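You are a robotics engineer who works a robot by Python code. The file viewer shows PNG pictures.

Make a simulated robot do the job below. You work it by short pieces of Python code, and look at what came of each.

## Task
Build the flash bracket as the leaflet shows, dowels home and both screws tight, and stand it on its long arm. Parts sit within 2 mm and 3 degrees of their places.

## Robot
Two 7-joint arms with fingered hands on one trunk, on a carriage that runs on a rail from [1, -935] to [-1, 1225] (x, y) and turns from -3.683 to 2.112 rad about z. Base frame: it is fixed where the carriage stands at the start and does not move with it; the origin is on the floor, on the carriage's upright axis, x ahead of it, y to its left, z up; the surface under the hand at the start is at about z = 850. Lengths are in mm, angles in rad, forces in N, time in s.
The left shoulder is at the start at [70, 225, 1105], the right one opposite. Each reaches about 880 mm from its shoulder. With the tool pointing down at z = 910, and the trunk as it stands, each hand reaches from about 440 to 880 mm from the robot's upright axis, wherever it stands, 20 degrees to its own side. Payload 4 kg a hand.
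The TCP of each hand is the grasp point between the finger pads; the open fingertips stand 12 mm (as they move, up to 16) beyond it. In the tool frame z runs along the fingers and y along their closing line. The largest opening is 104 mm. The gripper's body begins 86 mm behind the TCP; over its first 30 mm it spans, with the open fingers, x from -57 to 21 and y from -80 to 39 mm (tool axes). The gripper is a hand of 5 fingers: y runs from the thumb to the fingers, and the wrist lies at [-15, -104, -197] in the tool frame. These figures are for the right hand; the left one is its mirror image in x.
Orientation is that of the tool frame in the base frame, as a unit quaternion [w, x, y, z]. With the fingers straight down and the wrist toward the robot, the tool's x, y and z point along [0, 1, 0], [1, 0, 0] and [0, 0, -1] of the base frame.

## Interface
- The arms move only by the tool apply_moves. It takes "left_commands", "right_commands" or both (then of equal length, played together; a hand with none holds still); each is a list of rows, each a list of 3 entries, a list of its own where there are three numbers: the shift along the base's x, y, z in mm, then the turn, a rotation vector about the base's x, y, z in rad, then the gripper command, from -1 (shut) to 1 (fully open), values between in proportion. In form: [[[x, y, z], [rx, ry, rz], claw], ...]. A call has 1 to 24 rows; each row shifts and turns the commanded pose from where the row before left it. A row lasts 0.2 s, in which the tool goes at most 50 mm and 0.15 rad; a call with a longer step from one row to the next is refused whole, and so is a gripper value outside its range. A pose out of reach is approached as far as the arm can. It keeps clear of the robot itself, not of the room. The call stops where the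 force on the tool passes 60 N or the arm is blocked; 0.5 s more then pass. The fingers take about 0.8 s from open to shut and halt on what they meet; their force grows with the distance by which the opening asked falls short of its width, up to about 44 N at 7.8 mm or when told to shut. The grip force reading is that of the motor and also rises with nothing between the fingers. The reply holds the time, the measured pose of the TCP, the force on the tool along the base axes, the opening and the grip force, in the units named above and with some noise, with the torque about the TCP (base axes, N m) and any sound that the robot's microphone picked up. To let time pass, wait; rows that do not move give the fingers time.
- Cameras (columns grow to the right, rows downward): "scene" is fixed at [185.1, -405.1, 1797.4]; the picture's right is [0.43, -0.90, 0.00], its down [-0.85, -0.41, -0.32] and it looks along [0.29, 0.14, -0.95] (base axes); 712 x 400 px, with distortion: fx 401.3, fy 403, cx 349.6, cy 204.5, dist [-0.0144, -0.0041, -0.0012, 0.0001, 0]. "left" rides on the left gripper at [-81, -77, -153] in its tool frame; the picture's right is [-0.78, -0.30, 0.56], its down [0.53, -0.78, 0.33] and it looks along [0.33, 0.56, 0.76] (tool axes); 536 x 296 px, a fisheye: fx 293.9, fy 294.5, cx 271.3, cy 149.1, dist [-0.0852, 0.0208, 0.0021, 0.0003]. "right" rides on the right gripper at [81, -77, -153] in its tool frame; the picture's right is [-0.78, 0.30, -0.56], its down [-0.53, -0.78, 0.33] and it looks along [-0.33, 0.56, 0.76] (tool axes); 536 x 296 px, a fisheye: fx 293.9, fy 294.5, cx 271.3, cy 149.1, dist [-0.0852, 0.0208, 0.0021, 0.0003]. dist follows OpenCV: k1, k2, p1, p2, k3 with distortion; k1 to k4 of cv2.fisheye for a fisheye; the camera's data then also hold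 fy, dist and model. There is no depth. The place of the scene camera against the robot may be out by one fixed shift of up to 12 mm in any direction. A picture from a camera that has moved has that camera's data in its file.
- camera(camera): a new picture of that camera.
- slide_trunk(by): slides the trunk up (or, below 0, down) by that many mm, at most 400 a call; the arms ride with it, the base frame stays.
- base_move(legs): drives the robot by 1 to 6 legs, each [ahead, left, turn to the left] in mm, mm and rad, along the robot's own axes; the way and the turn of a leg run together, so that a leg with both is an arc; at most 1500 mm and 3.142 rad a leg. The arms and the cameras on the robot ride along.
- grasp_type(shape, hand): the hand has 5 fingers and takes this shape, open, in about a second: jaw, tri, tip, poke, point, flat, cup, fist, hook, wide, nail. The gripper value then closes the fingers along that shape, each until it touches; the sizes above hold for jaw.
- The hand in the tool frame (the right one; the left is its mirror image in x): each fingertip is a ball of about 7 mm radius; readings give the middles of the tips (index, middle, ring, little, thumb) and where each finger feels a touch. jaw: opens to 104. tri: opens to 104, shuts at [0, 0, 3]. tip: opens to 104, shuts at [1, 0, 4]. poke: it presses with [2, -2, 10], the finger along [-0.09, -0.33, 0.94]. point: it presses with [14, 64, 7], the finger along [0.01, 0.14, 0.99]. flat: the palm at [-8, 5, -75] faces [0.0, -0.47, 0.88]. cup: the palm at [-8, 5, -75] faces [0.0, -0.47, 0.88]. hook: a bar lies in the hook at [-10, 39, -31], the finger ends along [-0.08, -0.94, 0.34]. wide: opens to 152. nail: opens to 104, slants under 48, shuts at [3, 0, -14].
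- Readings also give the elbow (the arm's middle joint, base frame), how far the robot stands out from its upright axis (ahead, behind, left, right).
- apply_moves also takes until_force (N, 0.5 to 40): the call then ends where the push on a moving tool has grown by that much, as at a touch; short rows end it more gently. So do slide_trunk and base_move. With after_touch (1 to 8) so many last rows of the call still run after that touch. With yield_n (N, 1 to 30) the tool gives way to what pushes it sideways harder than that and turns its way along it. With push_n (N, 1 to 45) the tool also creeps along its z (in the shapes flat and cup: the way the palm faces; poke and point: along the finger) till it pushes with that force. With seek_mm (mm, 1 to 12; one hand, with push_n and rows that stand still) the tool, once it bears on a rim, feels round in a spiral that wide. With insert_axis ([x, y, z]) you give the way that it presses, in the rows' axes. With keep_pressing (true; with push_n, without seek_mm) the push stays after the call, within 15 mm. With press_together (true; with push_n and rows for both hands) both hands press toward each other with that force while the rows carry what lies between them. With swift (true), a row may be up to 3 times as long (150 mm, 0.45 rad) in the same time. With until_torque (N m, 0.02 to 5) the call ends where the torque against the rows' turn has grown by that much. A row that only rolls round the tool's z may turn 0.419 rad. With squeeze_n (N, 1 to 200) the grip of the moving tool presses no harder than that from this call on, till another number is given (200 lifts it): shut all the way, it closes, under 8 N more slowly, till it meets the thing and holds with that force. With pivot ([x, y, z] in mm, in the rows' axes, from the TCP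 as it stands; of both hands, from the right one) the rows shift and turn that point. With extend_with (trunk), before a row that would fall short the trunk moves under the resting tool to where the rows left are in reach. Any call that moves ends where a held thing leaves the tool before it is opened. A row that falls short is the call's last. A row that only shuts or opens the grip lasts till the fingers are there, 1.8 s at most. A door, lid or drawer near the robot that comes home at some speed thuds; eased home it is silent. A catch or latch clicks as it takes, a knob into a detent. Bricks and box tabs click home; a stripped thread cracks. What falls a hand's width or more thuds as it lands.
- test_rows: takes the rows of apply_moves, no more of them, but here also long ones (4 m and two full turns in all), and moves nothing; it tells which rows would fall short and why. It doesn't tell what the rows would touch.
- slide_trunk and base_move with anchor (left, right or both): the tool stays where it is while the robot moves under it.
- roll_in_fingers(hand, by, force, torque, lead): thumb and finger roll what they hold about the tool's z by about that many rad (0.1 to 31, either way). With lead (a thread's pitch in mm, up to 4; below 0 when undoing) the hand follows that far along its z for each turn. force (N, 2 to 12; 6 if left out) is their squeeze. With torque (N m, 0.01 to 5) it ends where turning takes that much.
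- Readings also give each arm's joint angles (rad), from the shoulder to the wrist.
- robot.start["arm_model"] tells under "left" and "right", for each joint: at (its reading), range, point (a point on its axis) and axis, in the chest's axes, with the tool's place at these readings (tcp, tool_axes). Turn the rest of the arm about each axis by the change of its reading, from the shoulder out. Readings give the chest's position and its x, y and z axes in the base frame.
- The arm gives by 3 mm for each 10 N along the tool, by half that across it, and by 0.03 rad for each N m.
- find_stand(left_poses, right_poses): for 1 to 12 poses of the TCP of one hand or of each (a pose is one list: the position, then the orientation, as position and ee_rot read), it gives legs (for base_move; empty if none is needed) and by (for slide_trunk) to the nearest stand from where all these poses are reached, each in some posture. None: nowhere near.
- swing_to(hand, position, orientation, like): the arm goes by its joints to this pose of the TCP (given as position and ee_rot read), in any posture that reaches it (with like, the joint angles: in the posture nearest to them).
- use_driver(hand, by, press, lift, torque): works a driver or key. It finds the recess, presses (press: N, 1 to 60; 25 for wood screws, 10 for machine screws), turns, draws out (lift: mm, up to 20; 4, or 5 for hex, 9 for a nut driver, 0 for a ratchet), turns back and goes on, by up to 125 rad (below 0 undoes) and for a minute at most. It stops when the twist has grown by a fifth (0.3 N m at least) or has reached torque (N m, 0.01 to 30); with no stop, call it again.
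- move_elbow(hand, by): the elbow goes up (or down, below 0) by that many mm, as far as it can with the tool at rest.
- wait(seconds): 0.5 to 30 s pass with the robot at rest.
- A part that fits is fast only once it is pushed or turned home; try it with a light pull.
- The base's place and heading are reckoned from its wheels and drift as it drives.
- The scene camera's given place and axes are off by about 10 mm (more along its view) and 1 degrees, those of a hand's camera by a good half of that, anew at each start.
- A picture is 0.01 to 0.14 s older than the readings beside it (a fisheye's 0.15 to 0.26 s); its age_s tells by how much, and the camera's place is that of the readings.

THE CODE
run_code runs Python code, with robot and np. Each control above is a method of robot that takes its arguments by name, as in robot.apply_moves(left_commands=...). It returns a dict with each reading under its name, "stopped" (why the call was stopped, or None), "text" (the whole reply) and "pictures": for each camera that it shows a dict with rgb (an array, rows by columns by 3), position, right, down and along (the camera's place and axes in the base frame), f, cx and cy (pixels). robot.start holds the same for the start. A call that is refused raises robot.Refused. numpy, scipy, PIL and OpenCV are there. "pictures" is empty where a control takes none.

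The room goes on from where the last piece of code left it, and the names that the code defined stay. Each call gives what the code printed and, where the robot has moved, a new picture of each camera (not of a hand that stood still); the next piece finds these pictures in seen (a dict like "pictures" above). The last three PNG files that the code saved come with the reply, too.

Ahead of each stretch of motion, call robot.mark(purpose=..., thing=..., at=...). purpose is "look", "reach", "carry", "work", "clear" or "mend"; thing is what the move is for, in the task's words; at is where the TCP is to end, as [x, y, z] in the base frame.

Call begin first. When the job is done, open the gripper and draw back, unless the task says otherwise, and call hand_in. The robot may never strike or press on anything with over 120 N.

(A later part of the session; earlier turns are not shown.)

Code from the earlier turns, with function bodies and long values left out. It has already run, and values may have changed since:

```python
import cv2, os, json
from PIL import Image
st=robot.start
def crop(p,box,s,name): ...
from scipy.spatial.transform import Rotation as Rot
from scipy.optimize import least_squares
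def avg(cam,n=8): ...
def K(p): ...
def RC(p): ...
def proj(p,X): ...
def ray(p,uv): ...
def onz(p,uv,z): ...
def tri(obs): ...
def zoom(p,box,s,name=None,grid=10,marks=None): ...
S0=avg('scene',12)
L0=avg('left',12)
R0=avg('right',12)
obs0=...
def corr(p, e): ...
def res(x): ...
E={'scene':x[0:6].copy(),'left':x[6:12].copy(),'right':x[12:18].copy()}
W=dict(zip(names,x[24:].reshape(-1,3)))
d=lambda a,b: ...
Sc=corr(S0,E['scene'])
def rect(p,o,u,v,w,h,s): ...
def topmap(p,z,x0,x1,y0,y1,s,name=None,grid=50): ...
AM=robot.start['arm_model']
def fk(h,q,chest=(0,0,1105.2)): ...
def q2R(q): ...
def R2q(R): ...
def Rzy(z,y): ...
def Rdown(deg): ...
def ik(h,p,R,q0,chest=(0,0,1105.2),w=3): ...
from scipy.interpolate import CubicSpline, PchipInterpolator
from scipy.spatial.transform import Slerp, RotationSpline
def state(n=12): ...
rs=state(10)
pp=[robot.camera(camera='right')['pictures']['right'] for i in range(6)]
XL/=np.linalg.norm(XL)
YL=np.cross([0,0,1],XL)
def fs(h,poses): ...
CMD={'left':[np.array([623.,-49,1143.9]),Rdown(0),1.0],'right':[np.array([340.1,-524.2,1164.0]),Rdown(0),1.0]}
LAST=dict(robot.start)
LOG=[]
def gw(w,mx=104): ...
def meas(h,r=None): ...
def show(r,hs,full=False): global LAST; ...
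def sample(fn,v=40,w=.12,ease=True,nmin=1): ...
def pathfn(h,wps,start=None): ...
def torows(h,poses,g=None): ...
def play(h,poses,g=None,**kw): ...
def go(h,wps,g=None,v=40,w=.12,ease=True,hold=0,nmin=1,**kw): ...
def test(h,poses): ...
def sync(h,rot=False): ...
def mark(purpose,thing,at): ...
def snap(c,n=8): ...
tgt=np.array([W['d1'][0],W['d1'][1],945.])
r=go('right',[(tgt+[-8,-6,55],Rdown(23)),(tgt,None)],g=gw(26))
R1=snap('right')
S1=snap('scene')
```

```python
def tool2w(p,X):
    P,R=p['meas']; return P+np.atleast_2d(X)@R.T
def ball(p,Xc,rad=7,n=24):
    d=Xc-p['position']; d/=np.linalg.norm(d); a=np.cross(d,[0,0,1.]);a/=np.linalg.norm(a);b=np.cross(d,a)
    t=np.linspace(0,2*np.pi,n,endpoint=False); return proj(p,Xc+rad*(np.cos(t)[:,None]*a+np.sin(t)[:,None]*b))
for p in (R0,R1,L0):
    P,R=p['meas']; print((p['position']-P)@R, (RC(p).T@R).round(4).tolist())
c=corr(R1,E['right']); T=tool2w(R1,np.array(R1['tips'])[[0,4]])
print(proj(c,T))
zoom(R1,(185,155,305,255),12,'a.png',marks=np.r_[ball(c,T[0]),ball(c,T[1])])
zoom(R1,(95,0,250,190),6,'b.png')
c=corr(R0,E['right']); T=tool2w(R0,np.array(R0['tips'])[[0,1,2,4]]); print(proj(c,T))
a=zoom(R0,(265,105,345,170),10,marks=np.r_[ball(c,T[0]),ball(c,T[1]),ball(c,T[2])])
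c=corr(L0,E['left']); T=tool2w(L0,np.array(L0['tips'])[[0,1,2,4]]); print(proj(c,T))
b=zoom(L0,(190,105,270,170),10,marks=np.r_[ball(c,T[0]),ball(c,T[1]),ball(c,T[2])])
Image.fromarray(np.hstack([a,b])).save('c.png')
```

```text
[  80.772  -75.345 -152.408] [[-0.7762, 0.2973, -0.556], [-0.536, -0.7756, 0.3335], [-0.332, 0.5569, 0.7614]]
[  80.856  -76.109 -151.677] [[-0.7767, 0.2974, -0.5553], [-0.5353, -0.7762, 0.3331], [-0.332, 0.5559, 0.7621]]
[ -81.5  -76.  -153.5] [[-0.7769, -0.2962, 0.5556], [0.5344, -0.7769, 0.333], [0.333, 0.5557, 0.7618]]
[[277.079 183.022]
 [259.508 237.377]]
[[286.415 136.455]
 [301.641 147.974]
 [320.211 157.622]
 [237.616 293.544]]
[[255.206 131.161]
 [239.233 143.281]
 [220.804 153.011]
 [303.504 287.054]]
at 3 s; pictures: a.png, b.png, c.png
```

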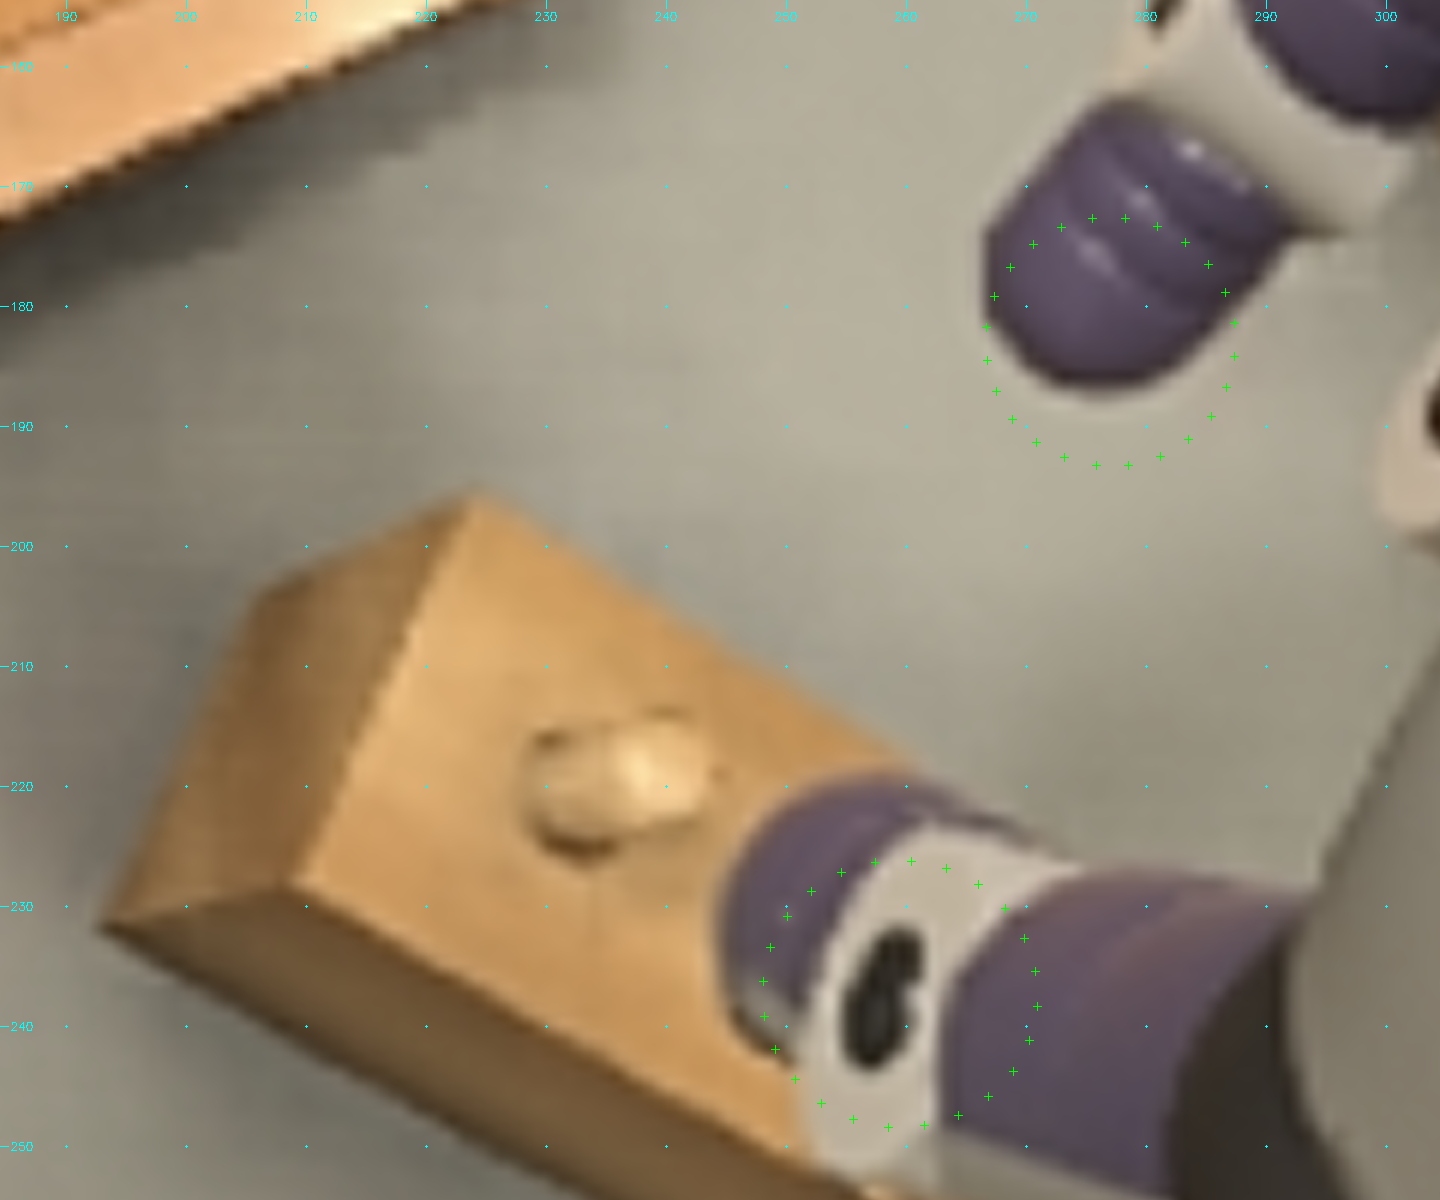

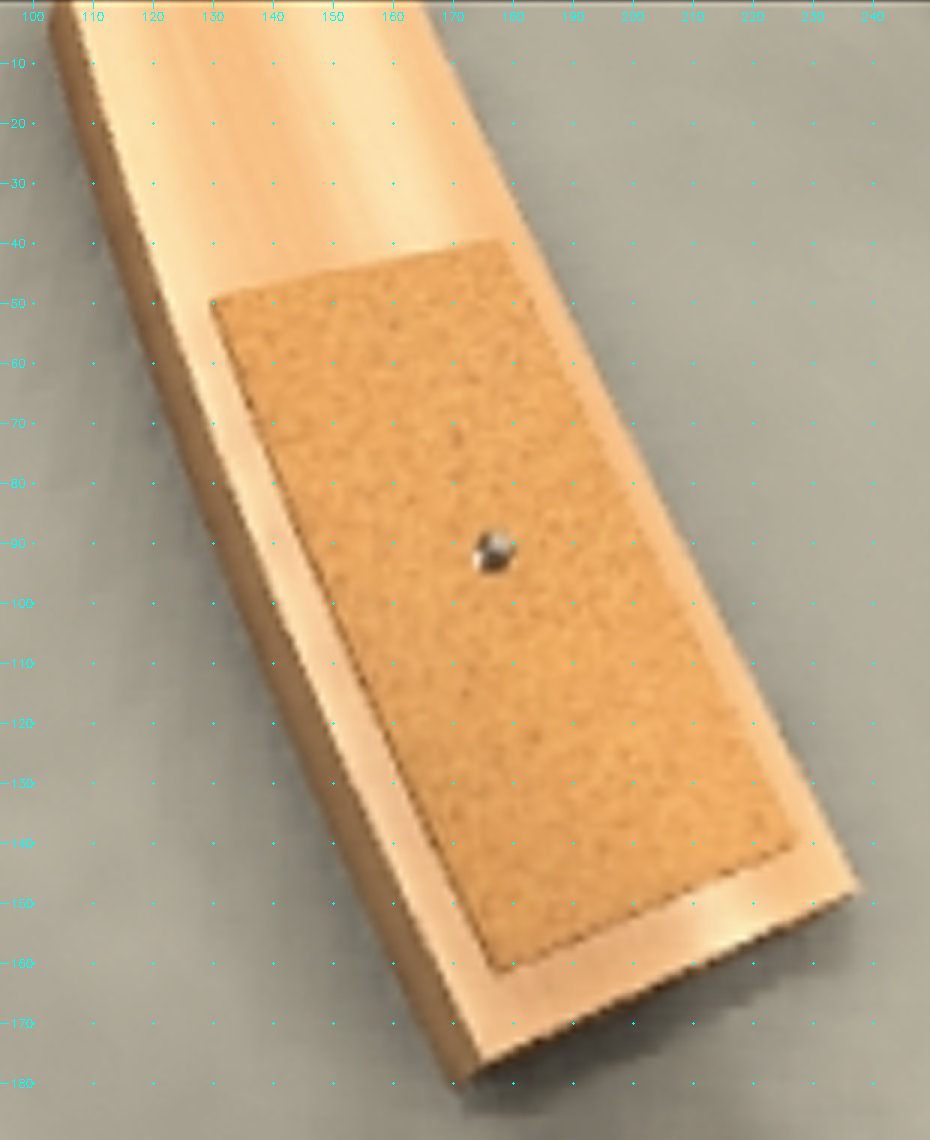

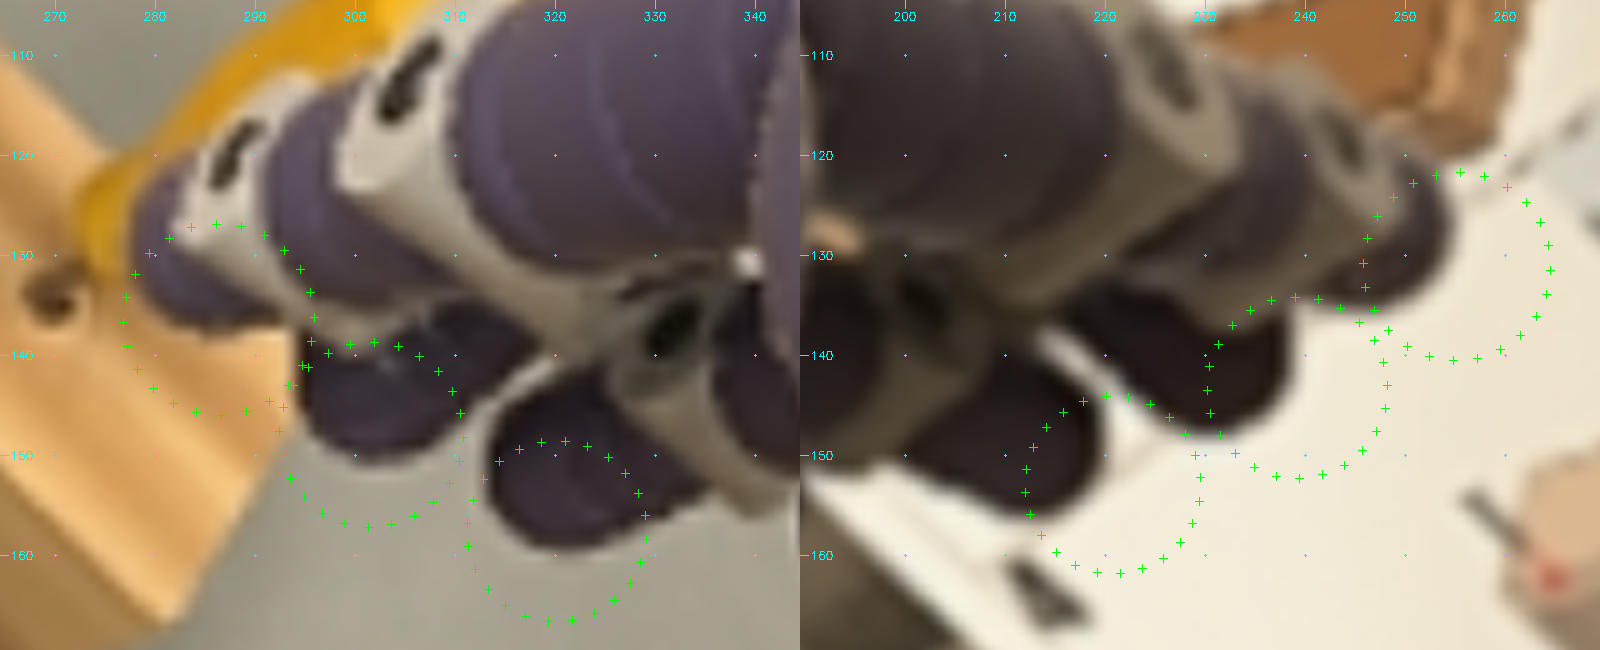

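```python
PICS={'S0':S0,'L0':L0,'R0':R0,'R1':R1}
OBS={k:[([n for n,q in PICS.items() if q is p][0],uv) for p,uv in o] for k,o in obs0.items()}
def add(pic,**kw):
    for k,uv in kw.items(): OBS.setdefault(k,[]); OBS[k]=[o for o in OBS[k] if o[0]!=pic]+[(pic,uv)]
add('R1',H1=(224.5,195.4),H2=(208.8,228.2),H2b=(192.4,231.8),d1=(239.5,218.6),Lc3=(174.6,176.4),Lc4=(238.2,147.2),stud=(176.7,91.3),
    K1=(129.3,49.5),K2=(177.3,39.2),K3=(177.6,161.6),K4=(227.4,139.8),Lc3b=(171.0,182.2),d1b=(233.3,220.9))
add('R0',K1=(79.6,95.6),K2=(102.6,76.6),K3=(124.5,144.5),K4=(146.2,122.6),Lc3b=(124.7,155.0))
add('S0',K1=(349.2,204.3),K2=(362.2,186.6),K3=(389.5,232.2),K4=(402.3,214.3))
TIPS=[('R0',0,(286.8,128.7)),('R0',1,(302.6,141.7)),('R0',2,(321.6,151.0)),('L0',0,(245.2,126.5)),('L0',1,(229.9,139.0)),('L0',2,(211.6,147.7)),('R1',0,(276.6,176.8)),('R1',4,(256.5,231.3))]
zgrp={'L':['Ldow','Lscr','Lc1','Lc2','Lc3','Lc4','Sc1','Sc2','Sc3','Sc4','Shole','Uc2'],'T':['Uc2b','H2b','B2b','Lc3b'],'H':['H1','H2','d1b'],'B':['B1','B2','B3','yh'],'d':['d1','d2'],'s':['s1','s2'],'K':['K1','K2','K3','K4']}
VERT=[('d1','d1b'),('H2','H2b'),('Lc3','Lc3b'),('Uc2','Uc2b'),('B2','B2b')]
ZPRI={'T':(850,3)}; PE={}; XPRI={}
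def camtool(h):
    ps=[p for p in PICS.values() if p['cam']==h]
    c=np.mean([(p['position']-p['meas'][0])@p['meas'][1] for p in ps],0)
    Rm=Rot.from_matrix([p['meas'][1].T@RC(p) for p in ps]).mean().as_matrix()
    return c,Rm
def toolpose(p):
    c,Rm=CT[p['cam']]; R=RC(p)@Rm.T; return p['position']-R@c,R
def C(n):
    p=PICS[n] if isinstance(n,str) else n
    q=corr(p,E[p['cam']])
    return corr(q,PE[n]) if isinstance(n,str) and n in PE else q
def BA(verbose=True):
    global CT,ZG
    CT={h:camtool(h) for h in('left','right')}
    names=list(OBS); hp=[n for n in PICS if PICS[n]['cam']!='scene']; G=list(zgrp)
    for k in names:
        if k not in W:
            W[k]=tri([(C(n),uv) for n,uv in OBS[k]])[0] if len(OBS[k])>1 else onz(C(OBS[k][0][0]),OBS[k][0][1],880)[0]
    ix={k:i for i,k in enumerate(names)}
    bypic={n:([ix[k] for k in names for m,uv in OBS[k] if m==n],np.array([uv for k in names for m,uv in OBS[k] if m==n]).reshape(-1,2)) for n in PICS}
    tw=[(n,toolpose(PICS[n])[0]+toolpose(PICS[n])[1]@np.array(PICS[n]['tips'][i]),np.array(uv)) for n,i,uv in TIPS]
    def unpack(x):
        o=18+6*len(hp); return {'scene':x[0:6],'left':x[6:12],'right':x[12:18]},dict(zip(hp,x[18:o].reshape(-1,6))),dict(zip(G,x[o:o+len(G)])),x[o+len(G):].reshape(-1,3)
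    def res(x):
        Ee,Pe,Z,X=unpack(x)
        r=[Ee['scene'][:3]/np.array([9,9,12]),Ee['scene'][3:]/.012,Ee['left'][:3]/4,Ee['left'][3:]/.008,Ee['right'][:3]/4,Ee['right'][3:]/.008]
        r+=[[(Z[g]-m)/s] for g,(m,s) in ZPRI.items()]
        r+=[(X[ix[k]]-m)/s for k,(m,s) in XPRI.items()]
        Cs={}
        for n,p in PICS.items():
            q=Cs[n]=corr(p,Ee[p['cam']])
            if n in Pe: q=corr(q,Pe[n]); r+=[Pe[n][:3]/.35,Pe[n][3:]/.0012]
            if len(bypic[n][0]): r.append((proj(q,X[bypic[n][0]])-bypic[n][1]).ravel()/.35)
        for n,Xt,uv in tw: r.append((proj(Cs[n],Xt)[0]-uv)/.7)
        for g in G: r.append((X[[ix[k] for k in zgrp[g]],2]-Z[g])/.2)
        for a,b in VERT: r.append((X[ix[a],:2]-X[ix[b],:2])/.3)
        return np.concatenate(r)
    x0=np.r_[E['scene'],E['left'],E['right'],np.concatenate([PE.get(n,np.zeros(6)) for n in hp]),[np.mean([W[k][2] for k in zgrp[g]]) for g in G],np.concatenate([W[k] for k in names])]
    s=least_squares(res,x0,loss='soft_l1',x_scale='jac',max_nfev=25)
    Ee,Pe,ZG,X=unpack(s.x); E.update(Ee);PE.update(Pe);W.update(dict(zip(names,X)))
    cov=np.sqrt(np.diag(np.linalg.pinv(s.jac.T@s.jac))); sd=dict(zip(names,unpack(cov)[3]))
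    print('cost',s.cost,{k:v.round(4).tolist() for k,v in E.items()},{k:round(float(v),1) for k,v in ZG.items()})
    print('tips',[(n,(proj(corr(PICS[n],E[PICS[n]['cam']]),Xt)[0]-uv).round(1).tolist()) for n,Xt,uv in tw])
    for k in (names if verbose is True else verbose): print(k,W[k].round(1),sd[k].round(1),[(n,(proj(C(n),W[k])[0]-uv).round(1).tolist()) for n,uv in OBS[k]])
BA()
print(d('Lc1','Lc2'),d('Lc3','Lc4'),d('Lc1','Lc4'),d('Lc2','Lc3'),d('Ldow','Lscr'),d('Sc1','Sc2'),d('Sc2','Sc3'),d('Sc3','Sc4'),d('Sc4','Sc1'))
print(toolpose(R1),R1['meas'],R1['cmd'])
```

```text
cost 110.78523896700597 {'scene': [-3.2082, 4.7628, -14.161, -0.0123, 0.0082, 0.0046], 'left': [3.3719, 4.0539, 2.4858, -0.0011, 0.0025, 0.0024], 'right': [1.1953, -0.3465, 3.1711, 0.0026, -0.0012, -0.0013]} {'L': 870.0, 'T': 851.0, 'H': 884.8, 'B': 921.2, 'd': 901.9, 's': 896.0, 'K': 866.8}
tips [('R0', [0.2, 5.8]), ('R0', [-0.4, 4.4]), ('R0', [-0.7, 4.8]), ('L0', [5.0, 0.8]), ('L0', [4.4, 0.6]), ('L0', [4.2, 1.8]), ('R1', [-0.2, 5.8]), ('R1', [2.2, 5.9])]
Ldow [ 482.4 -201.   870. ] [2.2 2.3 2.6] [('S0', [0.1, -0.2]), ('R0', [0.0, -0.1]), ('L0', [0.1, 0.1])]
Lscr [ 517.8 -207.7  870. ] [2.2 2.3 2.6] [('S0', [-0.1, -0.2]), ('R0', [0.0, -0.1]), ('L0', [0.2, 0.0])]
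Lc1 [ 536.6 -201.7  870. ] [2.3 2.3 2.6] [('S0', [-0.1, -0.0]), ('R0', [0.0, -0.2]), ('L0', [0.1, 0.0])]
Lc2 [ 467.1 -188.5  870. ] [2.1 2.3 2.6] [('S0', [0.2, -0.0]), ('R0', [-0.1, -0.1]), ('L0', [0.0, 0.1])]
Lc3 [ 424.7 -405.9  869.9] [2.1 1.8 2.6] [('S0', [0.3, 0.6]), ('R0', [0.3, -0.4]), ('R1', [0.4, -0.0])]
Lc4 [ 493.7 -419.1  870. ] [2.4 1.8 2.6] [('S0', [-0.3, 0.3]), ('R0', [0.3, -0.1]), ('R1', [0.0, -0.1])]
stud [ 475.9 -342.2  868.5] [2.6 2.  3.5] [('S0', [-0.3, 0.1]), ('R0', [0.1, 0.1]), ('R1', [0.1, -0.1])]
Sc1 [617.4  13.1 870. ] [2.6 3.4 2.6] [('S0', [0.2, 0.5]), ('L0', [-0.4, -0.0])]
Sc2 [676.1 -92.7 870. ] [2.9 2.9 2.6] [('S0', [0.1, 0.2]), ('L0', [-0.2, -0.0])]
Sc3 [ 613.7 -127.1  870. ] [2.6 2.7 2.6] [('S0', [-0.0, -0.0]), ('L0', [-0.1, -0.2]), ('R0', [-0.3, 0.1])]
Sc4 [555.6 -21.5 870. ] [2.4 3.1 2.6] [('S0', [0.3, 0.0]), ('L0', [-0.2, -0.1]), ('R0', [-0.6, 0.2])]
Shole [ 624.1 -110.1  870. ] [2.6 2.8 2.6] [('S0', [0.1, 0.0]), ('L0', [-0.1, 0.0])]
Uc2 [511.3 -23.6 869.9] [2.4 3.1 2.6] [('S0', [-0.3, -0.5]), ('R0', [0.2, -0.3])]
Uc2b [511.4 -23.5 851. ] [2.4 3.1 2.5] [('S0', [0.0, 0.1]), ('R0', [-0.1, 0.2])]
H1 [ 443.1 -442.5  884.7] [2.4 1.8 3.1] [('S0', [0.6, 0.1]), ('R0', [0.3, 0.0]), ('R1', [-0.2, -0.2])]
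H2 [ 413.6 -453.   884.8] [2.2 1.8 3.1] [('S0', [0.1, 0.2]), ('R0', [0.4, 0.3]), ('R1', [-0.9, -0.2])]
H2b [ 413.4 -452.9  850.9] [2.2 1.8 2.5] [('S0', [-0.1, 0.3]), ('R0', [-0.0, -0.2]), ('R1', [1.0, -0.0])]
d1 [ 431.9 -461.2  901.9] [2.7 1.9 3.8] [('S0', [0.2, -0.1]), ('R0', [0.4, -0.5]), ('R1', [0.2, 0.1])]
s1 [ 444.8 -489.3  896. ] [3.1 1.9 6. ] [('S0', [-0.1, 0.0]), ('R0', [0.0, -0.0])]
d2 [ 453.6 -516.6  901.9] [2.8 1.9 3.8] [('S0', [0.1, 0.0]), ('R0', [-0.1, -0.0])]
s2 [ 467.  -545.2  896. ] [3.4 2.3 6. ] [('S0', [-0.0, 0.0]), ('R0', [0.0, -0.0])]
red [ 595.  -519.5 1077.6] [3.4 2.  2.7] [('S0', [0.0, 0.0]), ('R0', [-0.0, -0.1])]
yel [ 582.8 -600.8 1047.7] [3.4 2.2 2.9] [('S0', [-0.0, -0.0]), ('R0', [0.0, 0.0])]
B1 [ 641.4 -474.   921.2] [3.2 2.1 2.8] [('S0', [-0.1, 0.1]), ('R0', [0.1, -0.1])]
B2 [ 573.  -460.7  921.1] [2.7 2.  2.8] [('S0', [0.1, -0.0]), ('R0', [0.2, -0.6])]
B2b [ 573.2 -460.7  851. ] [2.7 2.  2.5] [('S0', [0.0, -0.0]), ('R0', [-0.5, 0.2])]
B3 [ 536.  -647.5  921.2] [3.1 2.3 2.8] [('S0', [-0.0, -0.2]), ('R0', [0.0, 0.2])]
yh [ 580.5 -602.5  921.2] [3.1 2.3 2.8] [('S0', [0.1, 0.1]), ('R0', [-0.1, -0.1])]
leafc [ 706.1 -315.8  857.5] [3.2 2.5 3.1] [('S0', [-1.0, 0.1]), ('R0', [-0.0, 0.2]), ('L0', [-0.0, -0.4])]
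K1 [ 458.8 -277.6  866.8] [2.2 2.2 2.8] [('R1', [0.2, 0.1]), ('R0', [-0.2, 0.1]), ('S0', [-0.4, -0.4])]
K2 [ 514.5 -287.9  866.8] [2.4 2.2 2.8] [('R1', [0.2, 0.2]), ('R0', [-0.5, 0.1]), ('S0', [-0.3, -0.2])]
K3 [ 436.1 -397.2  866.8] [2.2 1.8 2.8] [('R1', [0.1, 0.1]), ('R0', [-0.3, -0.0]), ('S0', [0.0, -0.2])]
K4 [ 491.1 -407.5  866.8] [2.5 1.8 2.8] [('R1', [0.1, 0.1]), ('R0', [-0.4, 0.0]), ('S0', [-0.0, -0.3])]
Lc3b [ 425.3 -406.5  851. ] [2.2 1.8 2.5] [('R1', [-0.8, -0.2]), ('R0', [-0.3, 1.0])]
d1b [ 433.  -461.4  884.8] [2.5 1.9 3.1] [('R1', [-2.5, 0.0])]
70.7 70.2 221.5 221.5 36.0 120.9 71.3 120.6 70.9
(array([ 431.638, -460.132,  944.575]), array([[-0.392,  0.92 ,  0.004],
       [ 0.92 ,  0.392, -0.   ],
       [-0.002,  0.003, -1.   ]])) (array([ 432.1, -460. ,  945. ]), array([[-0.392,  0.92 ,  0.004],
       [ 0.92 ,  0.392, -0.001],
       [-0.002,  0.004, -1.   ]])) (array([ 431.422, -460.643,  945.   ]), array([[-0.391,  0.921,  0.   ],
       [ 0.921,  0.391,  0.   ],
       [ 0.   ,  0.   , -1.   ]]))
at 3 s; pictures: none, as the robot has not moved
```

```python
import inspect
_ls=least_squares
def least_squares_lin(f,x0,**k):
    k.pop('loss',None); k['max_nfev']=40; return _ls(f,x0,**k)
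least_squares=least_squares_lin
OBS['d1b']=[('R1',(233.3,220.9))]
BA()
print(d('Lc1','Lc2'),d('Lc3','Lc4'),d('Lc1','Lc4'),d('Lc2','Lc3'),d('Ldow','Lscr'),d('Sc1','Sc2'),d('Sc2','Sc3'),d('Sc3','Sc4'),d('Sc4','Sc1'))
```

```text
cost 39.61235822050978 {'scene': [1.1283, 7.0244, -10.3472, -0.0154, 0.0063, 0.0012], 'left': [6.6625, 4.8155, 0.4382, -0.0014, 0.0047, 0.0003], 'right': [1.5914, 4.0499, 5.2421, 0.0047, -0.002, -0.0056]} {'L': 867.9, 'T': 852.0, 'H': 889.9, 'B': 919.4, 'd': 900.4, 's': 893.7, 'K': 866.9}
tips [('R0', [0.1, 0.2]), ('R0', [-0.3, -0.8]), ('R0', [-0.5, -0.1]), ('L0', [0.3, -0.1]), ('L0', [-0.1, -0.4]), ('L0', [0.0, 0.6]), ('R1', [-0.6, 0.2]), ('R1', [1.2, 0.6])]
Ldow [ 478.3 -205.7  867.9] [1.3 0.9 1.8] [('S0', [0.0, -0.1]), ('R0', [0.0, 0.1]), ('L0', [-0.0, 0.0])]
Lscr [ 513.7 -212.2  867.9] [1.3 0.9 1.8] [('S0', [-0.1, -0.1]), ('R0', [0.1, 0.1]), ('L0', [0.0, 0.0])]
Lc1 [ 532.5 -206.2  867.9] [1.3 0.9 1.8] [('S0', [-0.1, -0.0]), ('R0', [0.1, -0.0]), ('L0', [0.0, 0.0])]
Lc2 [ 463.  -193.1  868. ] [1.3 1.  1.8] [('S0', [0.1, 0.1]), ('R0', [-0.1, 0.0]), ('L0', [-0.1, -0.1])]
Lc3 [ 422.2 -410.   867.9] [1.  0.6 1.8] [('S0', [0.4, 0.5]), ('R0', [0.5, -0.4]), ('R1', [0.3, 0.2])]
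Lc4 [ 491.1 -422.7  867.9] [1.3 0.6 1.8] [('S0', [-0.3, 0.1]), ('R0', [0.4, -0.1]), ('R1', [-0.1, 0.0])]
stud [ 473.  -346.3  866.6] [1.6 0.9 2.7] [('S0', [-0.2, 0.0]), ('R0', [0.2, 0.1]), ('R1', [0.0, -0.1])]
Sc1 [612.9   8.6 867.9] [1.7 1.5 1.8] [('S0', [0.1, 0.1]), ('L0', [-0.1, 0.0])]
Sc2 [671.7 -96.9 867.9] [1.7 1.2 1.8] [('S0', [0.2, -0.1]), ('L0', [-0.0, 0.1])]
Sc3 [ 609.3 -131.5  867.9] [1.5 1.1 1.8] [('S0', [0.0, -0.1]), ('L0', [0.0, -0.0]), ('R0', [-0.1, 0.1])]
Sc4 [551.  -26.  867.9] [1.5 1.3 1.8] [('S0', [0.2, -0.2]), ('L0', [0.0, -0.2]), ('R0', [-0.5, -0.0])]
Shole [ 619.8 -114.5  867.9] [1.6 1.1 1.8] [('S0', [0.1, -0.2]), ('L0', [0.0, 0.1])]
Uc2 [505.7 -30.  868. ] [1.5 1.4 1.8] [('S0', [-0.1, 0.0]), ('R0', [0.2, 0.1])]
Uc2b [505.7 -30.  852. ] [1.5 1.4 1.8] [('S0', [0.1, 0.2]), ('R0', [-0.2, -0.3])]
H1 [ 437.4 -445.5  889.9] [1.2 0.6 1.8] [('S0', [0.2, 0.4]), ('R0', [-0.1, -0.1]), ('R1', [0.0, -0.1])]
H2 [ 409.4 -456.2  889.9] [1.1 0.6 1.8] [('S0', [-0.0, 0.1]), ('R0', [0.4, -0.3]), ('R1', [-0.1, -0.1])]
H2b [ 409.6 -456.1  852. ] [1.1 0.6 1.8] [('S0', [-0.4, 0.3]), ('R0', [-0.4, -0.2]), ('R1', [0.2, 0.3])]
d1 [ 429.3 -464.8  900.4] [1.2 0.7 1.9] [('S0', [0.1, -0.2]), ('R0', [0.4, -0.5]), ('R1', [-0.2, 0.3])]
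s1 [ 442.6 -492.9  893.7] [2.3 0.9 5.3] [('S0', [-0.1, -0.0]), ('R0', [0.0, 0.0])]
d2 [ 451.2 -520.   900.4] [1.4 0.8 2. ] [('S0', [0.1, -0.0]), ('R0', [-0.1, -0.0])]
s2 [ 464.9 -548.6  893.7] [2.6 1.4 5.3] [('S0', [-0.0, -0.0]), ('R0', [0.0, 0.0])]
red [ 592.3 -522.1 1075.3] [2.4 0.9 2.1] [('S0', [-0.0, -0.0]), ('R0', [0.0, 0.0])]
yel [ 580.4 -603.2 1045.7] [2.4 1.3 2.3] [('S0', [-0.0, -0.1]), ('R0', [0.0, 0.0])]
B1 [ 638.  -476.7  919.4] [2.  0.9 1.9] [('S0', [-0.1, -0.0]), ('R0', [0.1, 0.0])]
B2 [ 569.1 -463.9  919.4] [1.6 0.7 1.9] [('S0', [0.1, 0.2]), ('R0', [0.1, -0.1])]
B2b [ 569.1 -464.   852. ] [1.5 0.7 1.8] [('S0', [0.1, -0.1]), ('R0', [-0.2, 0.0])]
B3 [ 533.9 -650.1  919.5] [1.8 1.3 1.9] [('S0', [0.0, -0.3]), ('R0', [-0.0, 0.2])]
yh [ 578.1 -605.   919.5] [1.9 1.1 1.9] [('S0', [0.2, 0.0]), ('R0', [-0.2, -0.0])]
leafc [ 701.7 -319.9  856.6] [1.9 1.1 2.3] [('S0', [-0.6, -0.1]), ('R0', [0.4, 0.2]), ('L0', [0.0, -0.1])]
K1 [ 454.6 -283.1  866.9] [1.1 0.9 1.7] [('R1', [0.1, -0.0]), ('R0', [-0.0, 0.3]), ('S0', [-0.1, -0.3])]
K2 [ 509.8 -293.   866.9] [1.3 0.8 1.7] [('R1', [0.3, -0.0]), ('R0', [-0.4, 0.2]), ('S0', [-0.1, -0.0])]
K3 [ 432.8 -401.3  866.9] [1.1 0.6 1.8] [('R1', [-0.0, 0.1]), ('R0', [-0.1, -0.1]), ('S0', [0.1, -0.2])]
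K4 [ 487.2 -411.4  866.9] [1.3 0.6 1.7] [('R1', [0.2, 0.1]), ('R0', [-0.4, 0.1]), ('S0', [-0.0, -0.2])]
Lc3b [ 422.4 -410.6  852.1] [1.  0.6 1.8] [('R1', [-0.4, -0.6]), ('R0', [-0.1, 0.6])]
d1b [ 429.3 -464.9  889.9] [1.2 0.7 1.8] [('R1', [-0.2, -0.1])]
70.7 70.1 220.4 220.7 36.0 120.9 71.3 120.5 70.9
at 3 s; pictures: none, as the robot has not moved
```

```python
r=go('right',[((428.9,-465.3,909),None)],v=20)
R2=snap('right'); PICS['R2']=R2
c=C('R2'); T=tool2w(R2,np.array(R2['tips'])[[0,4]])
zoom(R2,(195,155,315,255),12,'a.png',marks=np.r_[ball(c,T[0]),ball(c,T[1],8),proj(c,[W[k] for k in('d1','d1b','H1','H2','H2b')])])
print(proj(c,[W[k] for k in('d1','d1b','H1','H2','H2b','Lc3','Lc4','stud','K3','K4')]))
zoom(R2,(120,20,260,170),8,'b.png',marks=proj(c,[W[k] for k in('Lc3','Lc4','stud','K3','K4','K1','K2')]))
```

```text
t 4.3 stopped: None ["right joints allow a turn about the tool's z of: [1.571, -2.967]"]
  right [ 428.6 -464.8  908.4] d [-0.3  0.5 -0.6] drot [-0.03 -0.25  0.1 ] F [-1.0, 0.1, 0.6] T [0.01, 0.0, -0.01] w 27.2 gf 0.0
    q [-0.192, 1.075, 0.618, 1.969, 1.403, -1.468, -0.264] elb [58.5, -529.8, 948.7] {'right_fingertips': [[-0.1, 19.5, 4.1], [-8.6, -3.1, -47.6], [-24.6, -7.1, -55.2], [-36.3, -7.3, -62.3], [-0.3, -21.2, 2.4]]}
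[[262.617 202.018]
 [254.406 205.086]
 [244.494 175.674]
 [226.919 213.05 ]
 [205.322 220.155]
 [186.41  155.251]
 [256.105 125.821]
 [188.795  63.814]
 [189.566 138.857]
 [244.582 117.543]]
at 4 s; pictures: scene, right, a.png, b.png
```

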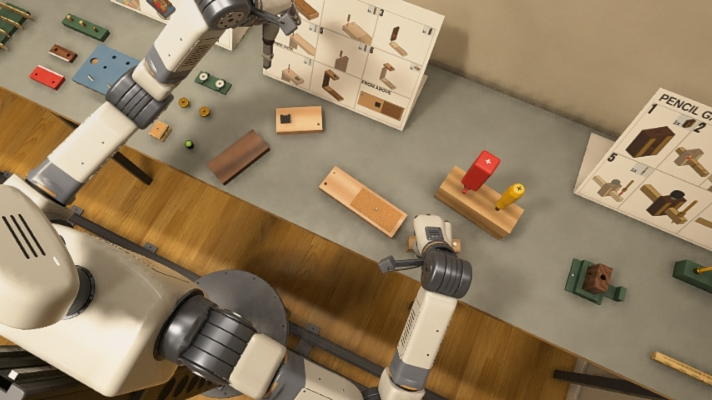

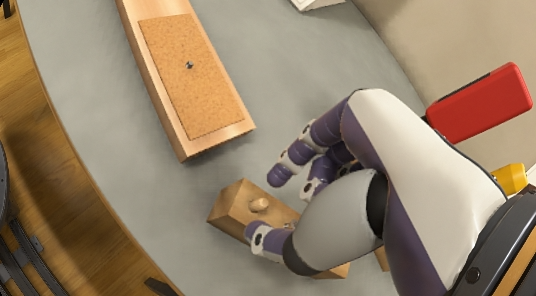

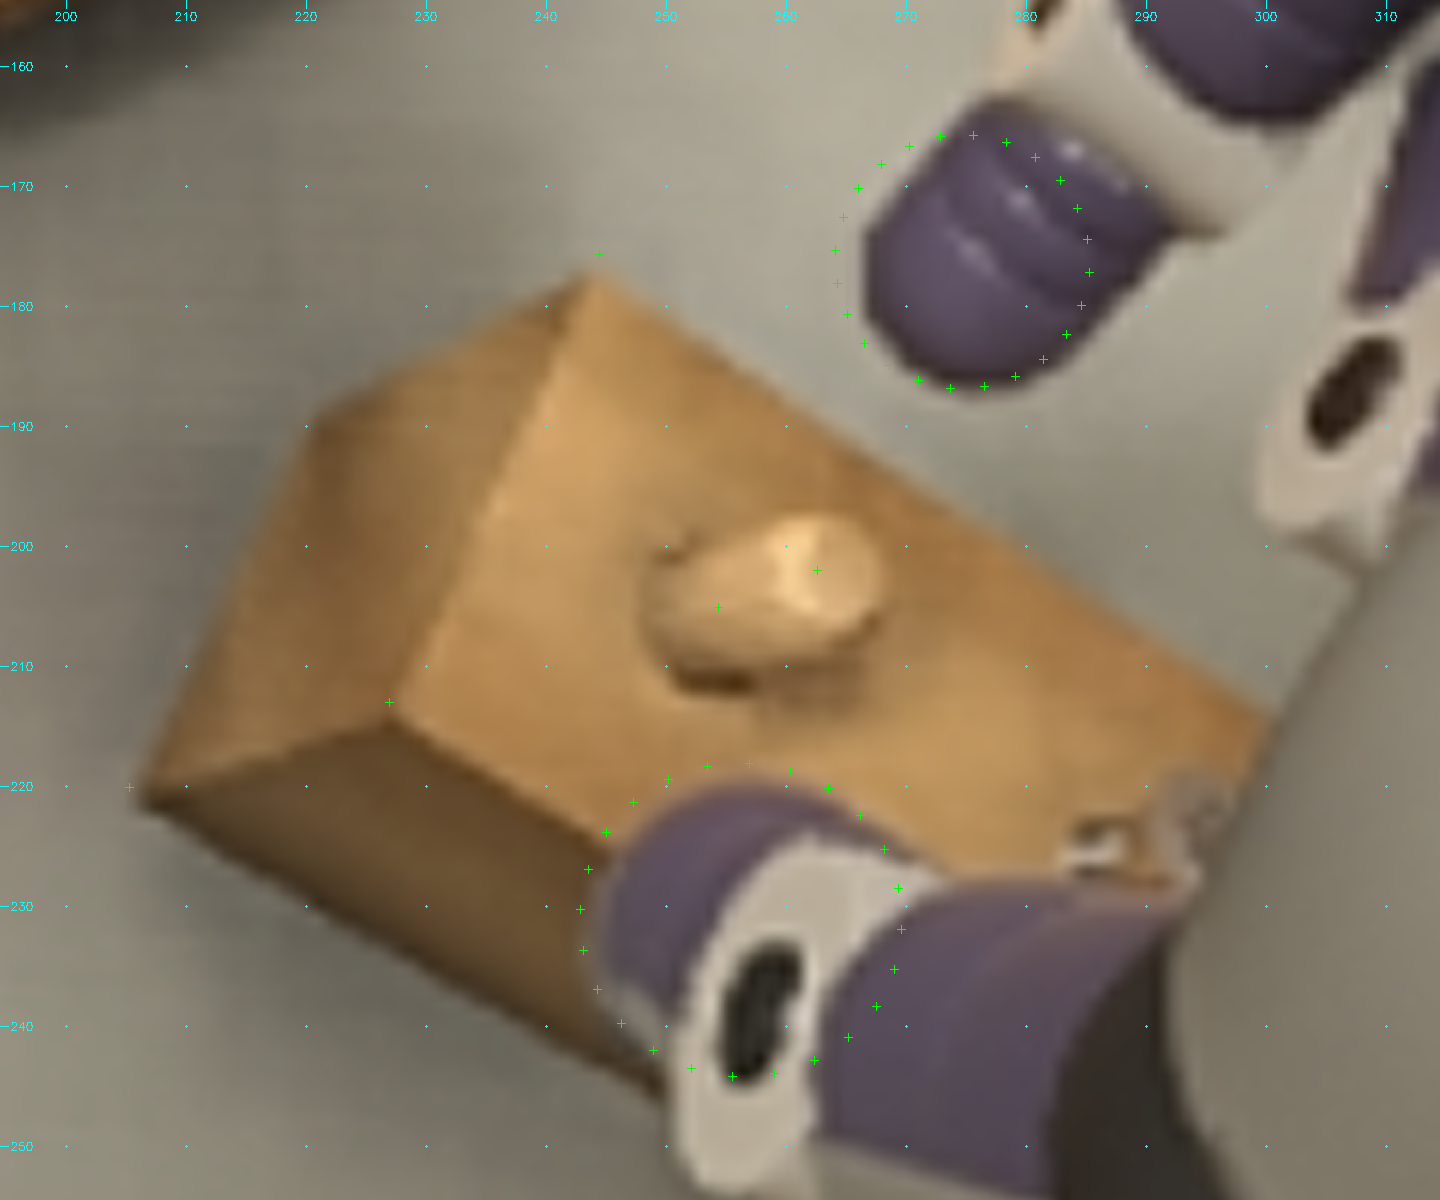

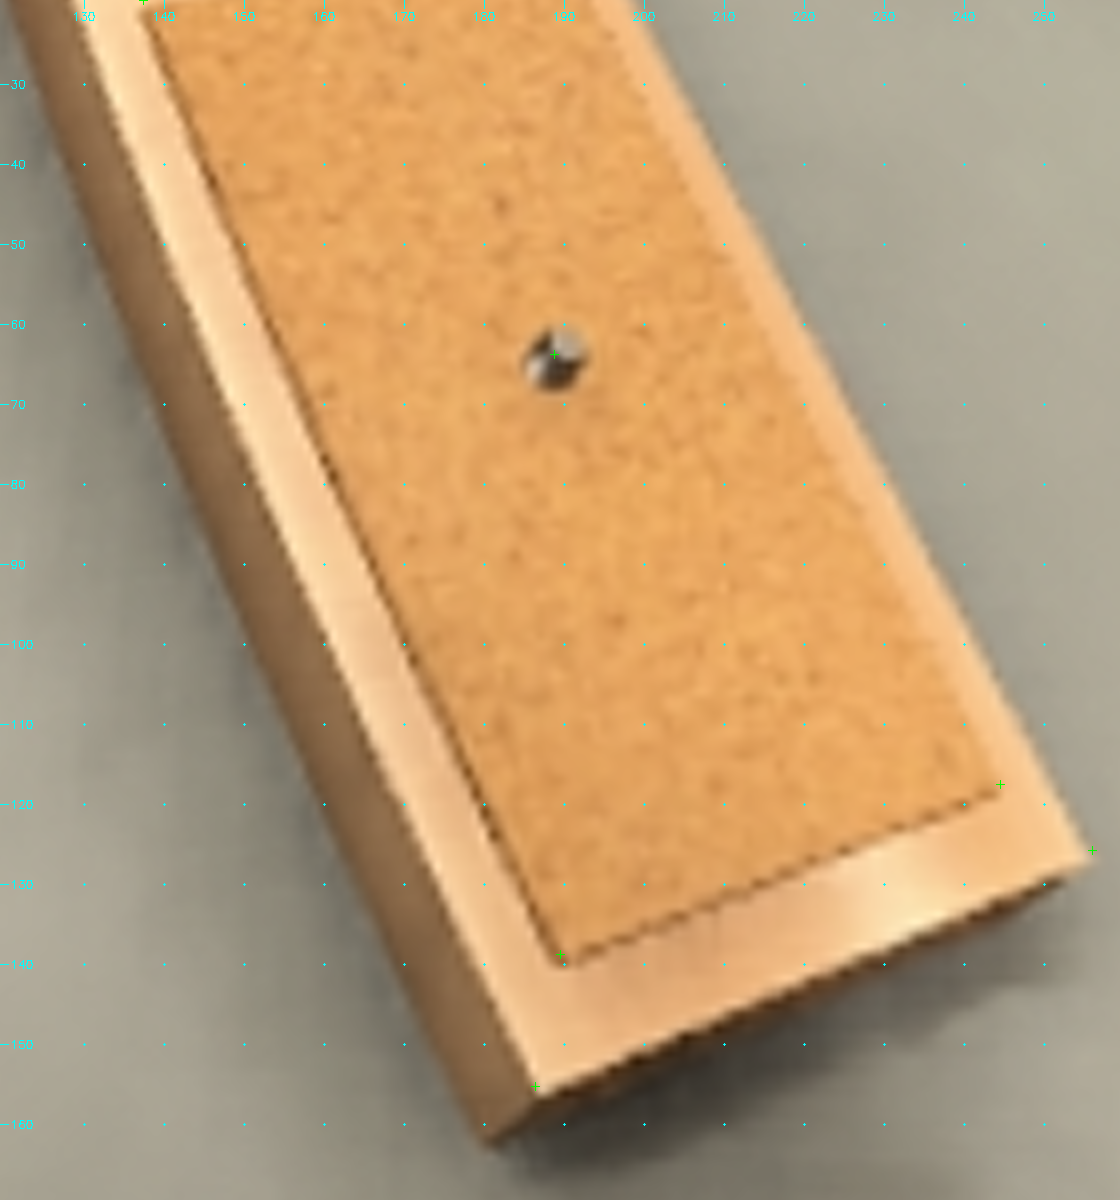

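```python
add('R2',H1=(243.9,176.8),H2=(227.1,214.2),H2b=(205.5,221.7),d1=(264.3,201.8),d1b=(254.5,205.7),Lc3=(186.8,156.5),Lc4=(256.5,126.7),stud=(188.9,64.4),K3=(189.8,140.5),K4=(245.0,118.3),Lc3b=(181.0,163.0))
add('R1',d1=(240.5,218.3))
TIPS+=[('R2',0,(276.6,176.9))]
BA(['d1','d1b','Ldow','Lscr','Lc3','Lc4','H1','H2'])
print(PE)
for n in('R0','R1','R2'):
    p=PICS[n]; P,R=p['meas']; print(n,(p['position']-P)@R,(p['position']-p['cmd'][0])@R, toolpose(p)[0]-p['cmd'][0])
P,R=toolpose(R2); print((W['d1']-P)@R)
```

```text
cost 49.84608089282852 {'scene': [0.282, 6.861, -10.3881, -0.0157, 0.0071, 0.0015], 'left': [6.5603, 4.8482, 0.7813, -0.0012, 0.005, 0.0005], 'right': [1.1693, 3.7628, 5.1891, 0.004, -0.0016, -0.0054]} {'L': 867.4, 'T': 851.6, 'H': 889.5, 'B': 919.1, 'd': 902.0, 's': 893.6, 'K': 866.3}
tips [('R0', [0.2, 0.2]), ('R0', [-0.2, -0.8]), ('R0', [-0.4, -0.1]), ('L0', [0.3, -0.1]), ('L0', [-0.1, -0.4]), ('L0', [-0.0, 0.6]), ('R1', [-0.5, 0.2]), ('R1', [1.3, 0.6]), ('R2', [-0.5, 0.1])]
d1 [ 429.1 -464.5  902. ] [1.1 0.5 1.6] [('S0', [0.2, -0.4]), ('R0', [0.5, -0.9]), ('R2', [-0.1, 0.4]), ('R1', [-0.2, 0.1])]
d1b [ 429.2 -464.7  889.6] [1.1 0.6 1.5] [('R1', [-0.3, -0.2]), ('R2', [-0.0, 0.1])]
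Ldow [ 478.4 -205.6  867.4] [1.2 0.8 1.5] [('S0', [0.0, -0.1]), ('R0', [0.0, 0.1]), ('L0', [-0.0, 0.0])]
Lscr [ 513.8 -212.2  867.4] [1.3 0.8 1.5] [('S0', [-0.1, -0.1]), ('R0', [0.1, 0.1]), ('L0', [0.0, 0.0])]
Lc3 [ 422.2 -410.1  867.4] [1.  0.5 1.5] [('S0', [0.4, 0.6]), ('R0', [0.5, -0.3]), ('R1', [0.3, 0.3]), ('R2', [-0.1, -0.2])]
Lc4 [ 491.2 -422.8  867.4] [1.2 0.5 1.5] [('S0', [-0.2, 0.1]), ('R0', [0.4, -0.1]), ('R1', [-0.0, 0.0]), ('R2', [-0.1, 0.0])]
H1 [ 437.  -445.4  889.5] [1.1 0.5 1.5] [('S0', [0.1, 0.5]), ('R0', [-0.3, 0.0]), ('R1', [-0.3, -0.0]), ('R2', [0.4, -0.1])]
H2 [ 409.2 -456.2  889.5] [1.  0.5 1.5] [('S0', [-0.0, 0.1]), ('R0', [0.3, -0.2]), ('R1', [-0.1, -0.0]), ('R2', [0.0, -0.0])]
{'L0': array([ 0.002,  0.02 ,  0.013,  0.   , -0.   ,  0.   ]), 'R0': array([ 0.151,  0.035,  0.069,  0.   ,  0.   , -0.001]), 'R1': array([-0.104,  0.139, -0.006, -0.001,  0.   ,  0.001]), 'R2': array([-0.022, -0.232, -0.007,  0.001, -0.   ,  0.   ])}
R0 [  80.772  -75.345 -152.408] [  80.769  -76.245 -152.907] [-0.411  0.244  0.844]
R1 [  80.856  -76.109 -151.677] [  81.182  -75.233 -151.675] [ 0.106  0.796 -0.504]
R2 [  80.2    -75.844 -152.075] [  80.778  -75.926 -151.476] [-0.08  -0.07  -0.442]
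[0.734 0.539 6.521]
at 4 s; pictures: none, as the robot has not moved
```

```python
r=go('right',[((429.0,-464.9,901.0),None)],v=4,ease=False,until_force=2.5)
if r['stopped']: sync('right')
r=play('right',[tuple(CMD['right'][:2])]*2,g=-1,squeeze_n=20)
R3=snap('right')
zoom(R3,(205,150,325,250),10,'a.png')
```

```text
t 5.4 stopped: None ["right joints allow a turn about the tool's z of: [1.571, -2.967]"]
  right [ 430.5 -464.9  900.1] d [ 1.5  0.  -0.9] drot [-0.03 -0.25  0.1 ] F [-0.5, -0.9, 0.0] T [-0.03, -0.04, 0.01] w 27.2 gf 0.1
    q [-0.201, 1.061, 0.613, 1.969, 1.389, -1.457, -0.274] elb [56.4, -525.6, 948.5] {'right_fingertips': [[-0.1, 19.5, 4.1], [-8.6, -3.1, -47.6], [-24.6, -7.1, -55.2], [-36.3, -7.3, -62.3], [-0.3, -21.2, 2.4]]}
t 7.1 stopped: None ["right joints allow a turn about the tool's z of: [1.571, -2.967]"]
  right [ 428.3 -465.4  902.9] d [-0.7 -0.5  1.9] drot [-0.03 -0.25  0.1 ] F [-0.4, -1.3, 0.4] T [-0.01, 0.01, 0.0] w 5.2 gf 6.2
    q [-0.199, 1.063, 0.613, 1.969, 1.391, -1.459, -0.272] elb [57.3, -528.4, 946.8] {'right_mean force': [-0.46, 0.11, 0.64], 'right_fingertips': [[1.4, 13.1, 4.0], [-8.6, -3.1, -47.6], [-24.6, -7.1, -55.2], [-36.3, -7.3, -62.3], [0.1, -7.6, 4.9]], 'right_touch': [[1.1, 7.5, 4.9], None, None, None, [1.1, -9.4, 10.2]]}
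at 7 s; pictures: scene, right, a.png
```

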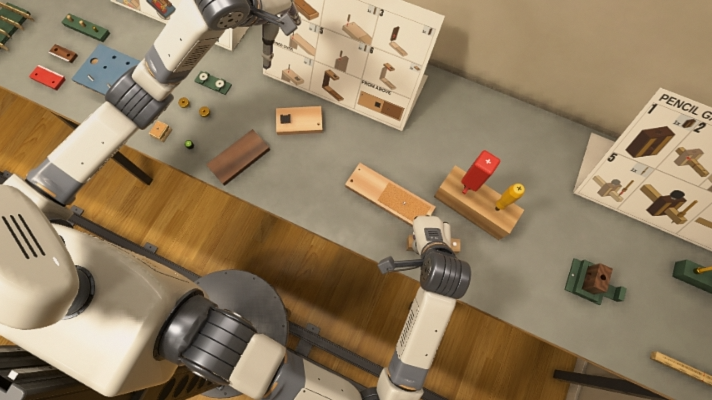

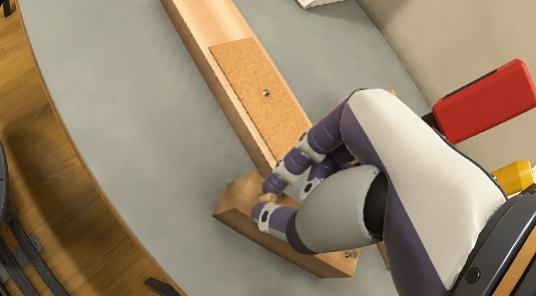

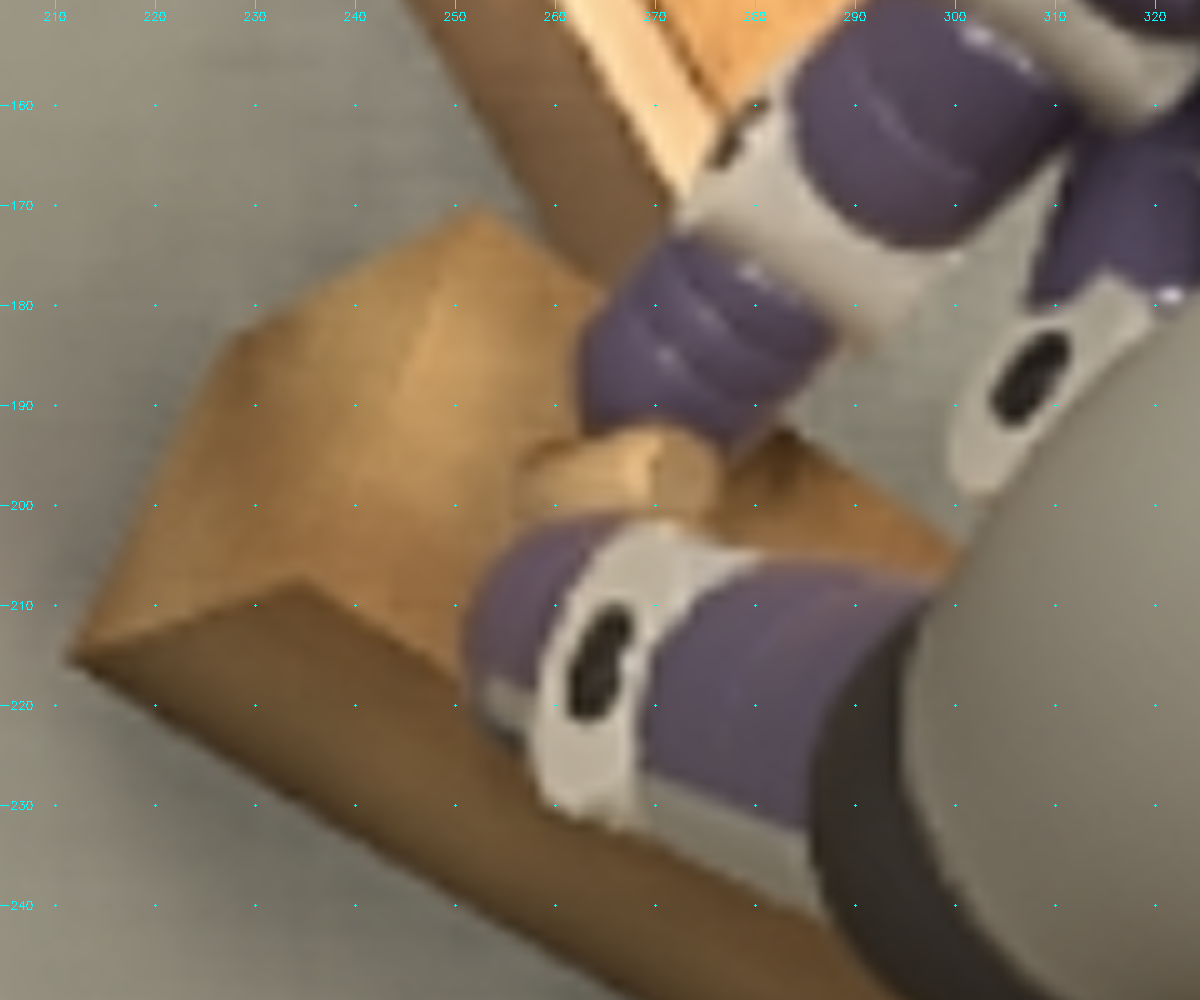

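```python
S3=snap('scene',12)
df=np.abs(S3['rgb'].astype(int)-S1['rgb'].astype(int)).sum(2)
Image.fromarray(np.clip(df*2,0,255).astype(np.uint8)).resize((1424,800)).save('a.png')
zoom(S3,(335,152,455,262),11,'b.png')
zoom(R3,(150,0,330,200),6,'c.png')
```

```text
at 7 s; pictures: a.png, b.png, c.png
```

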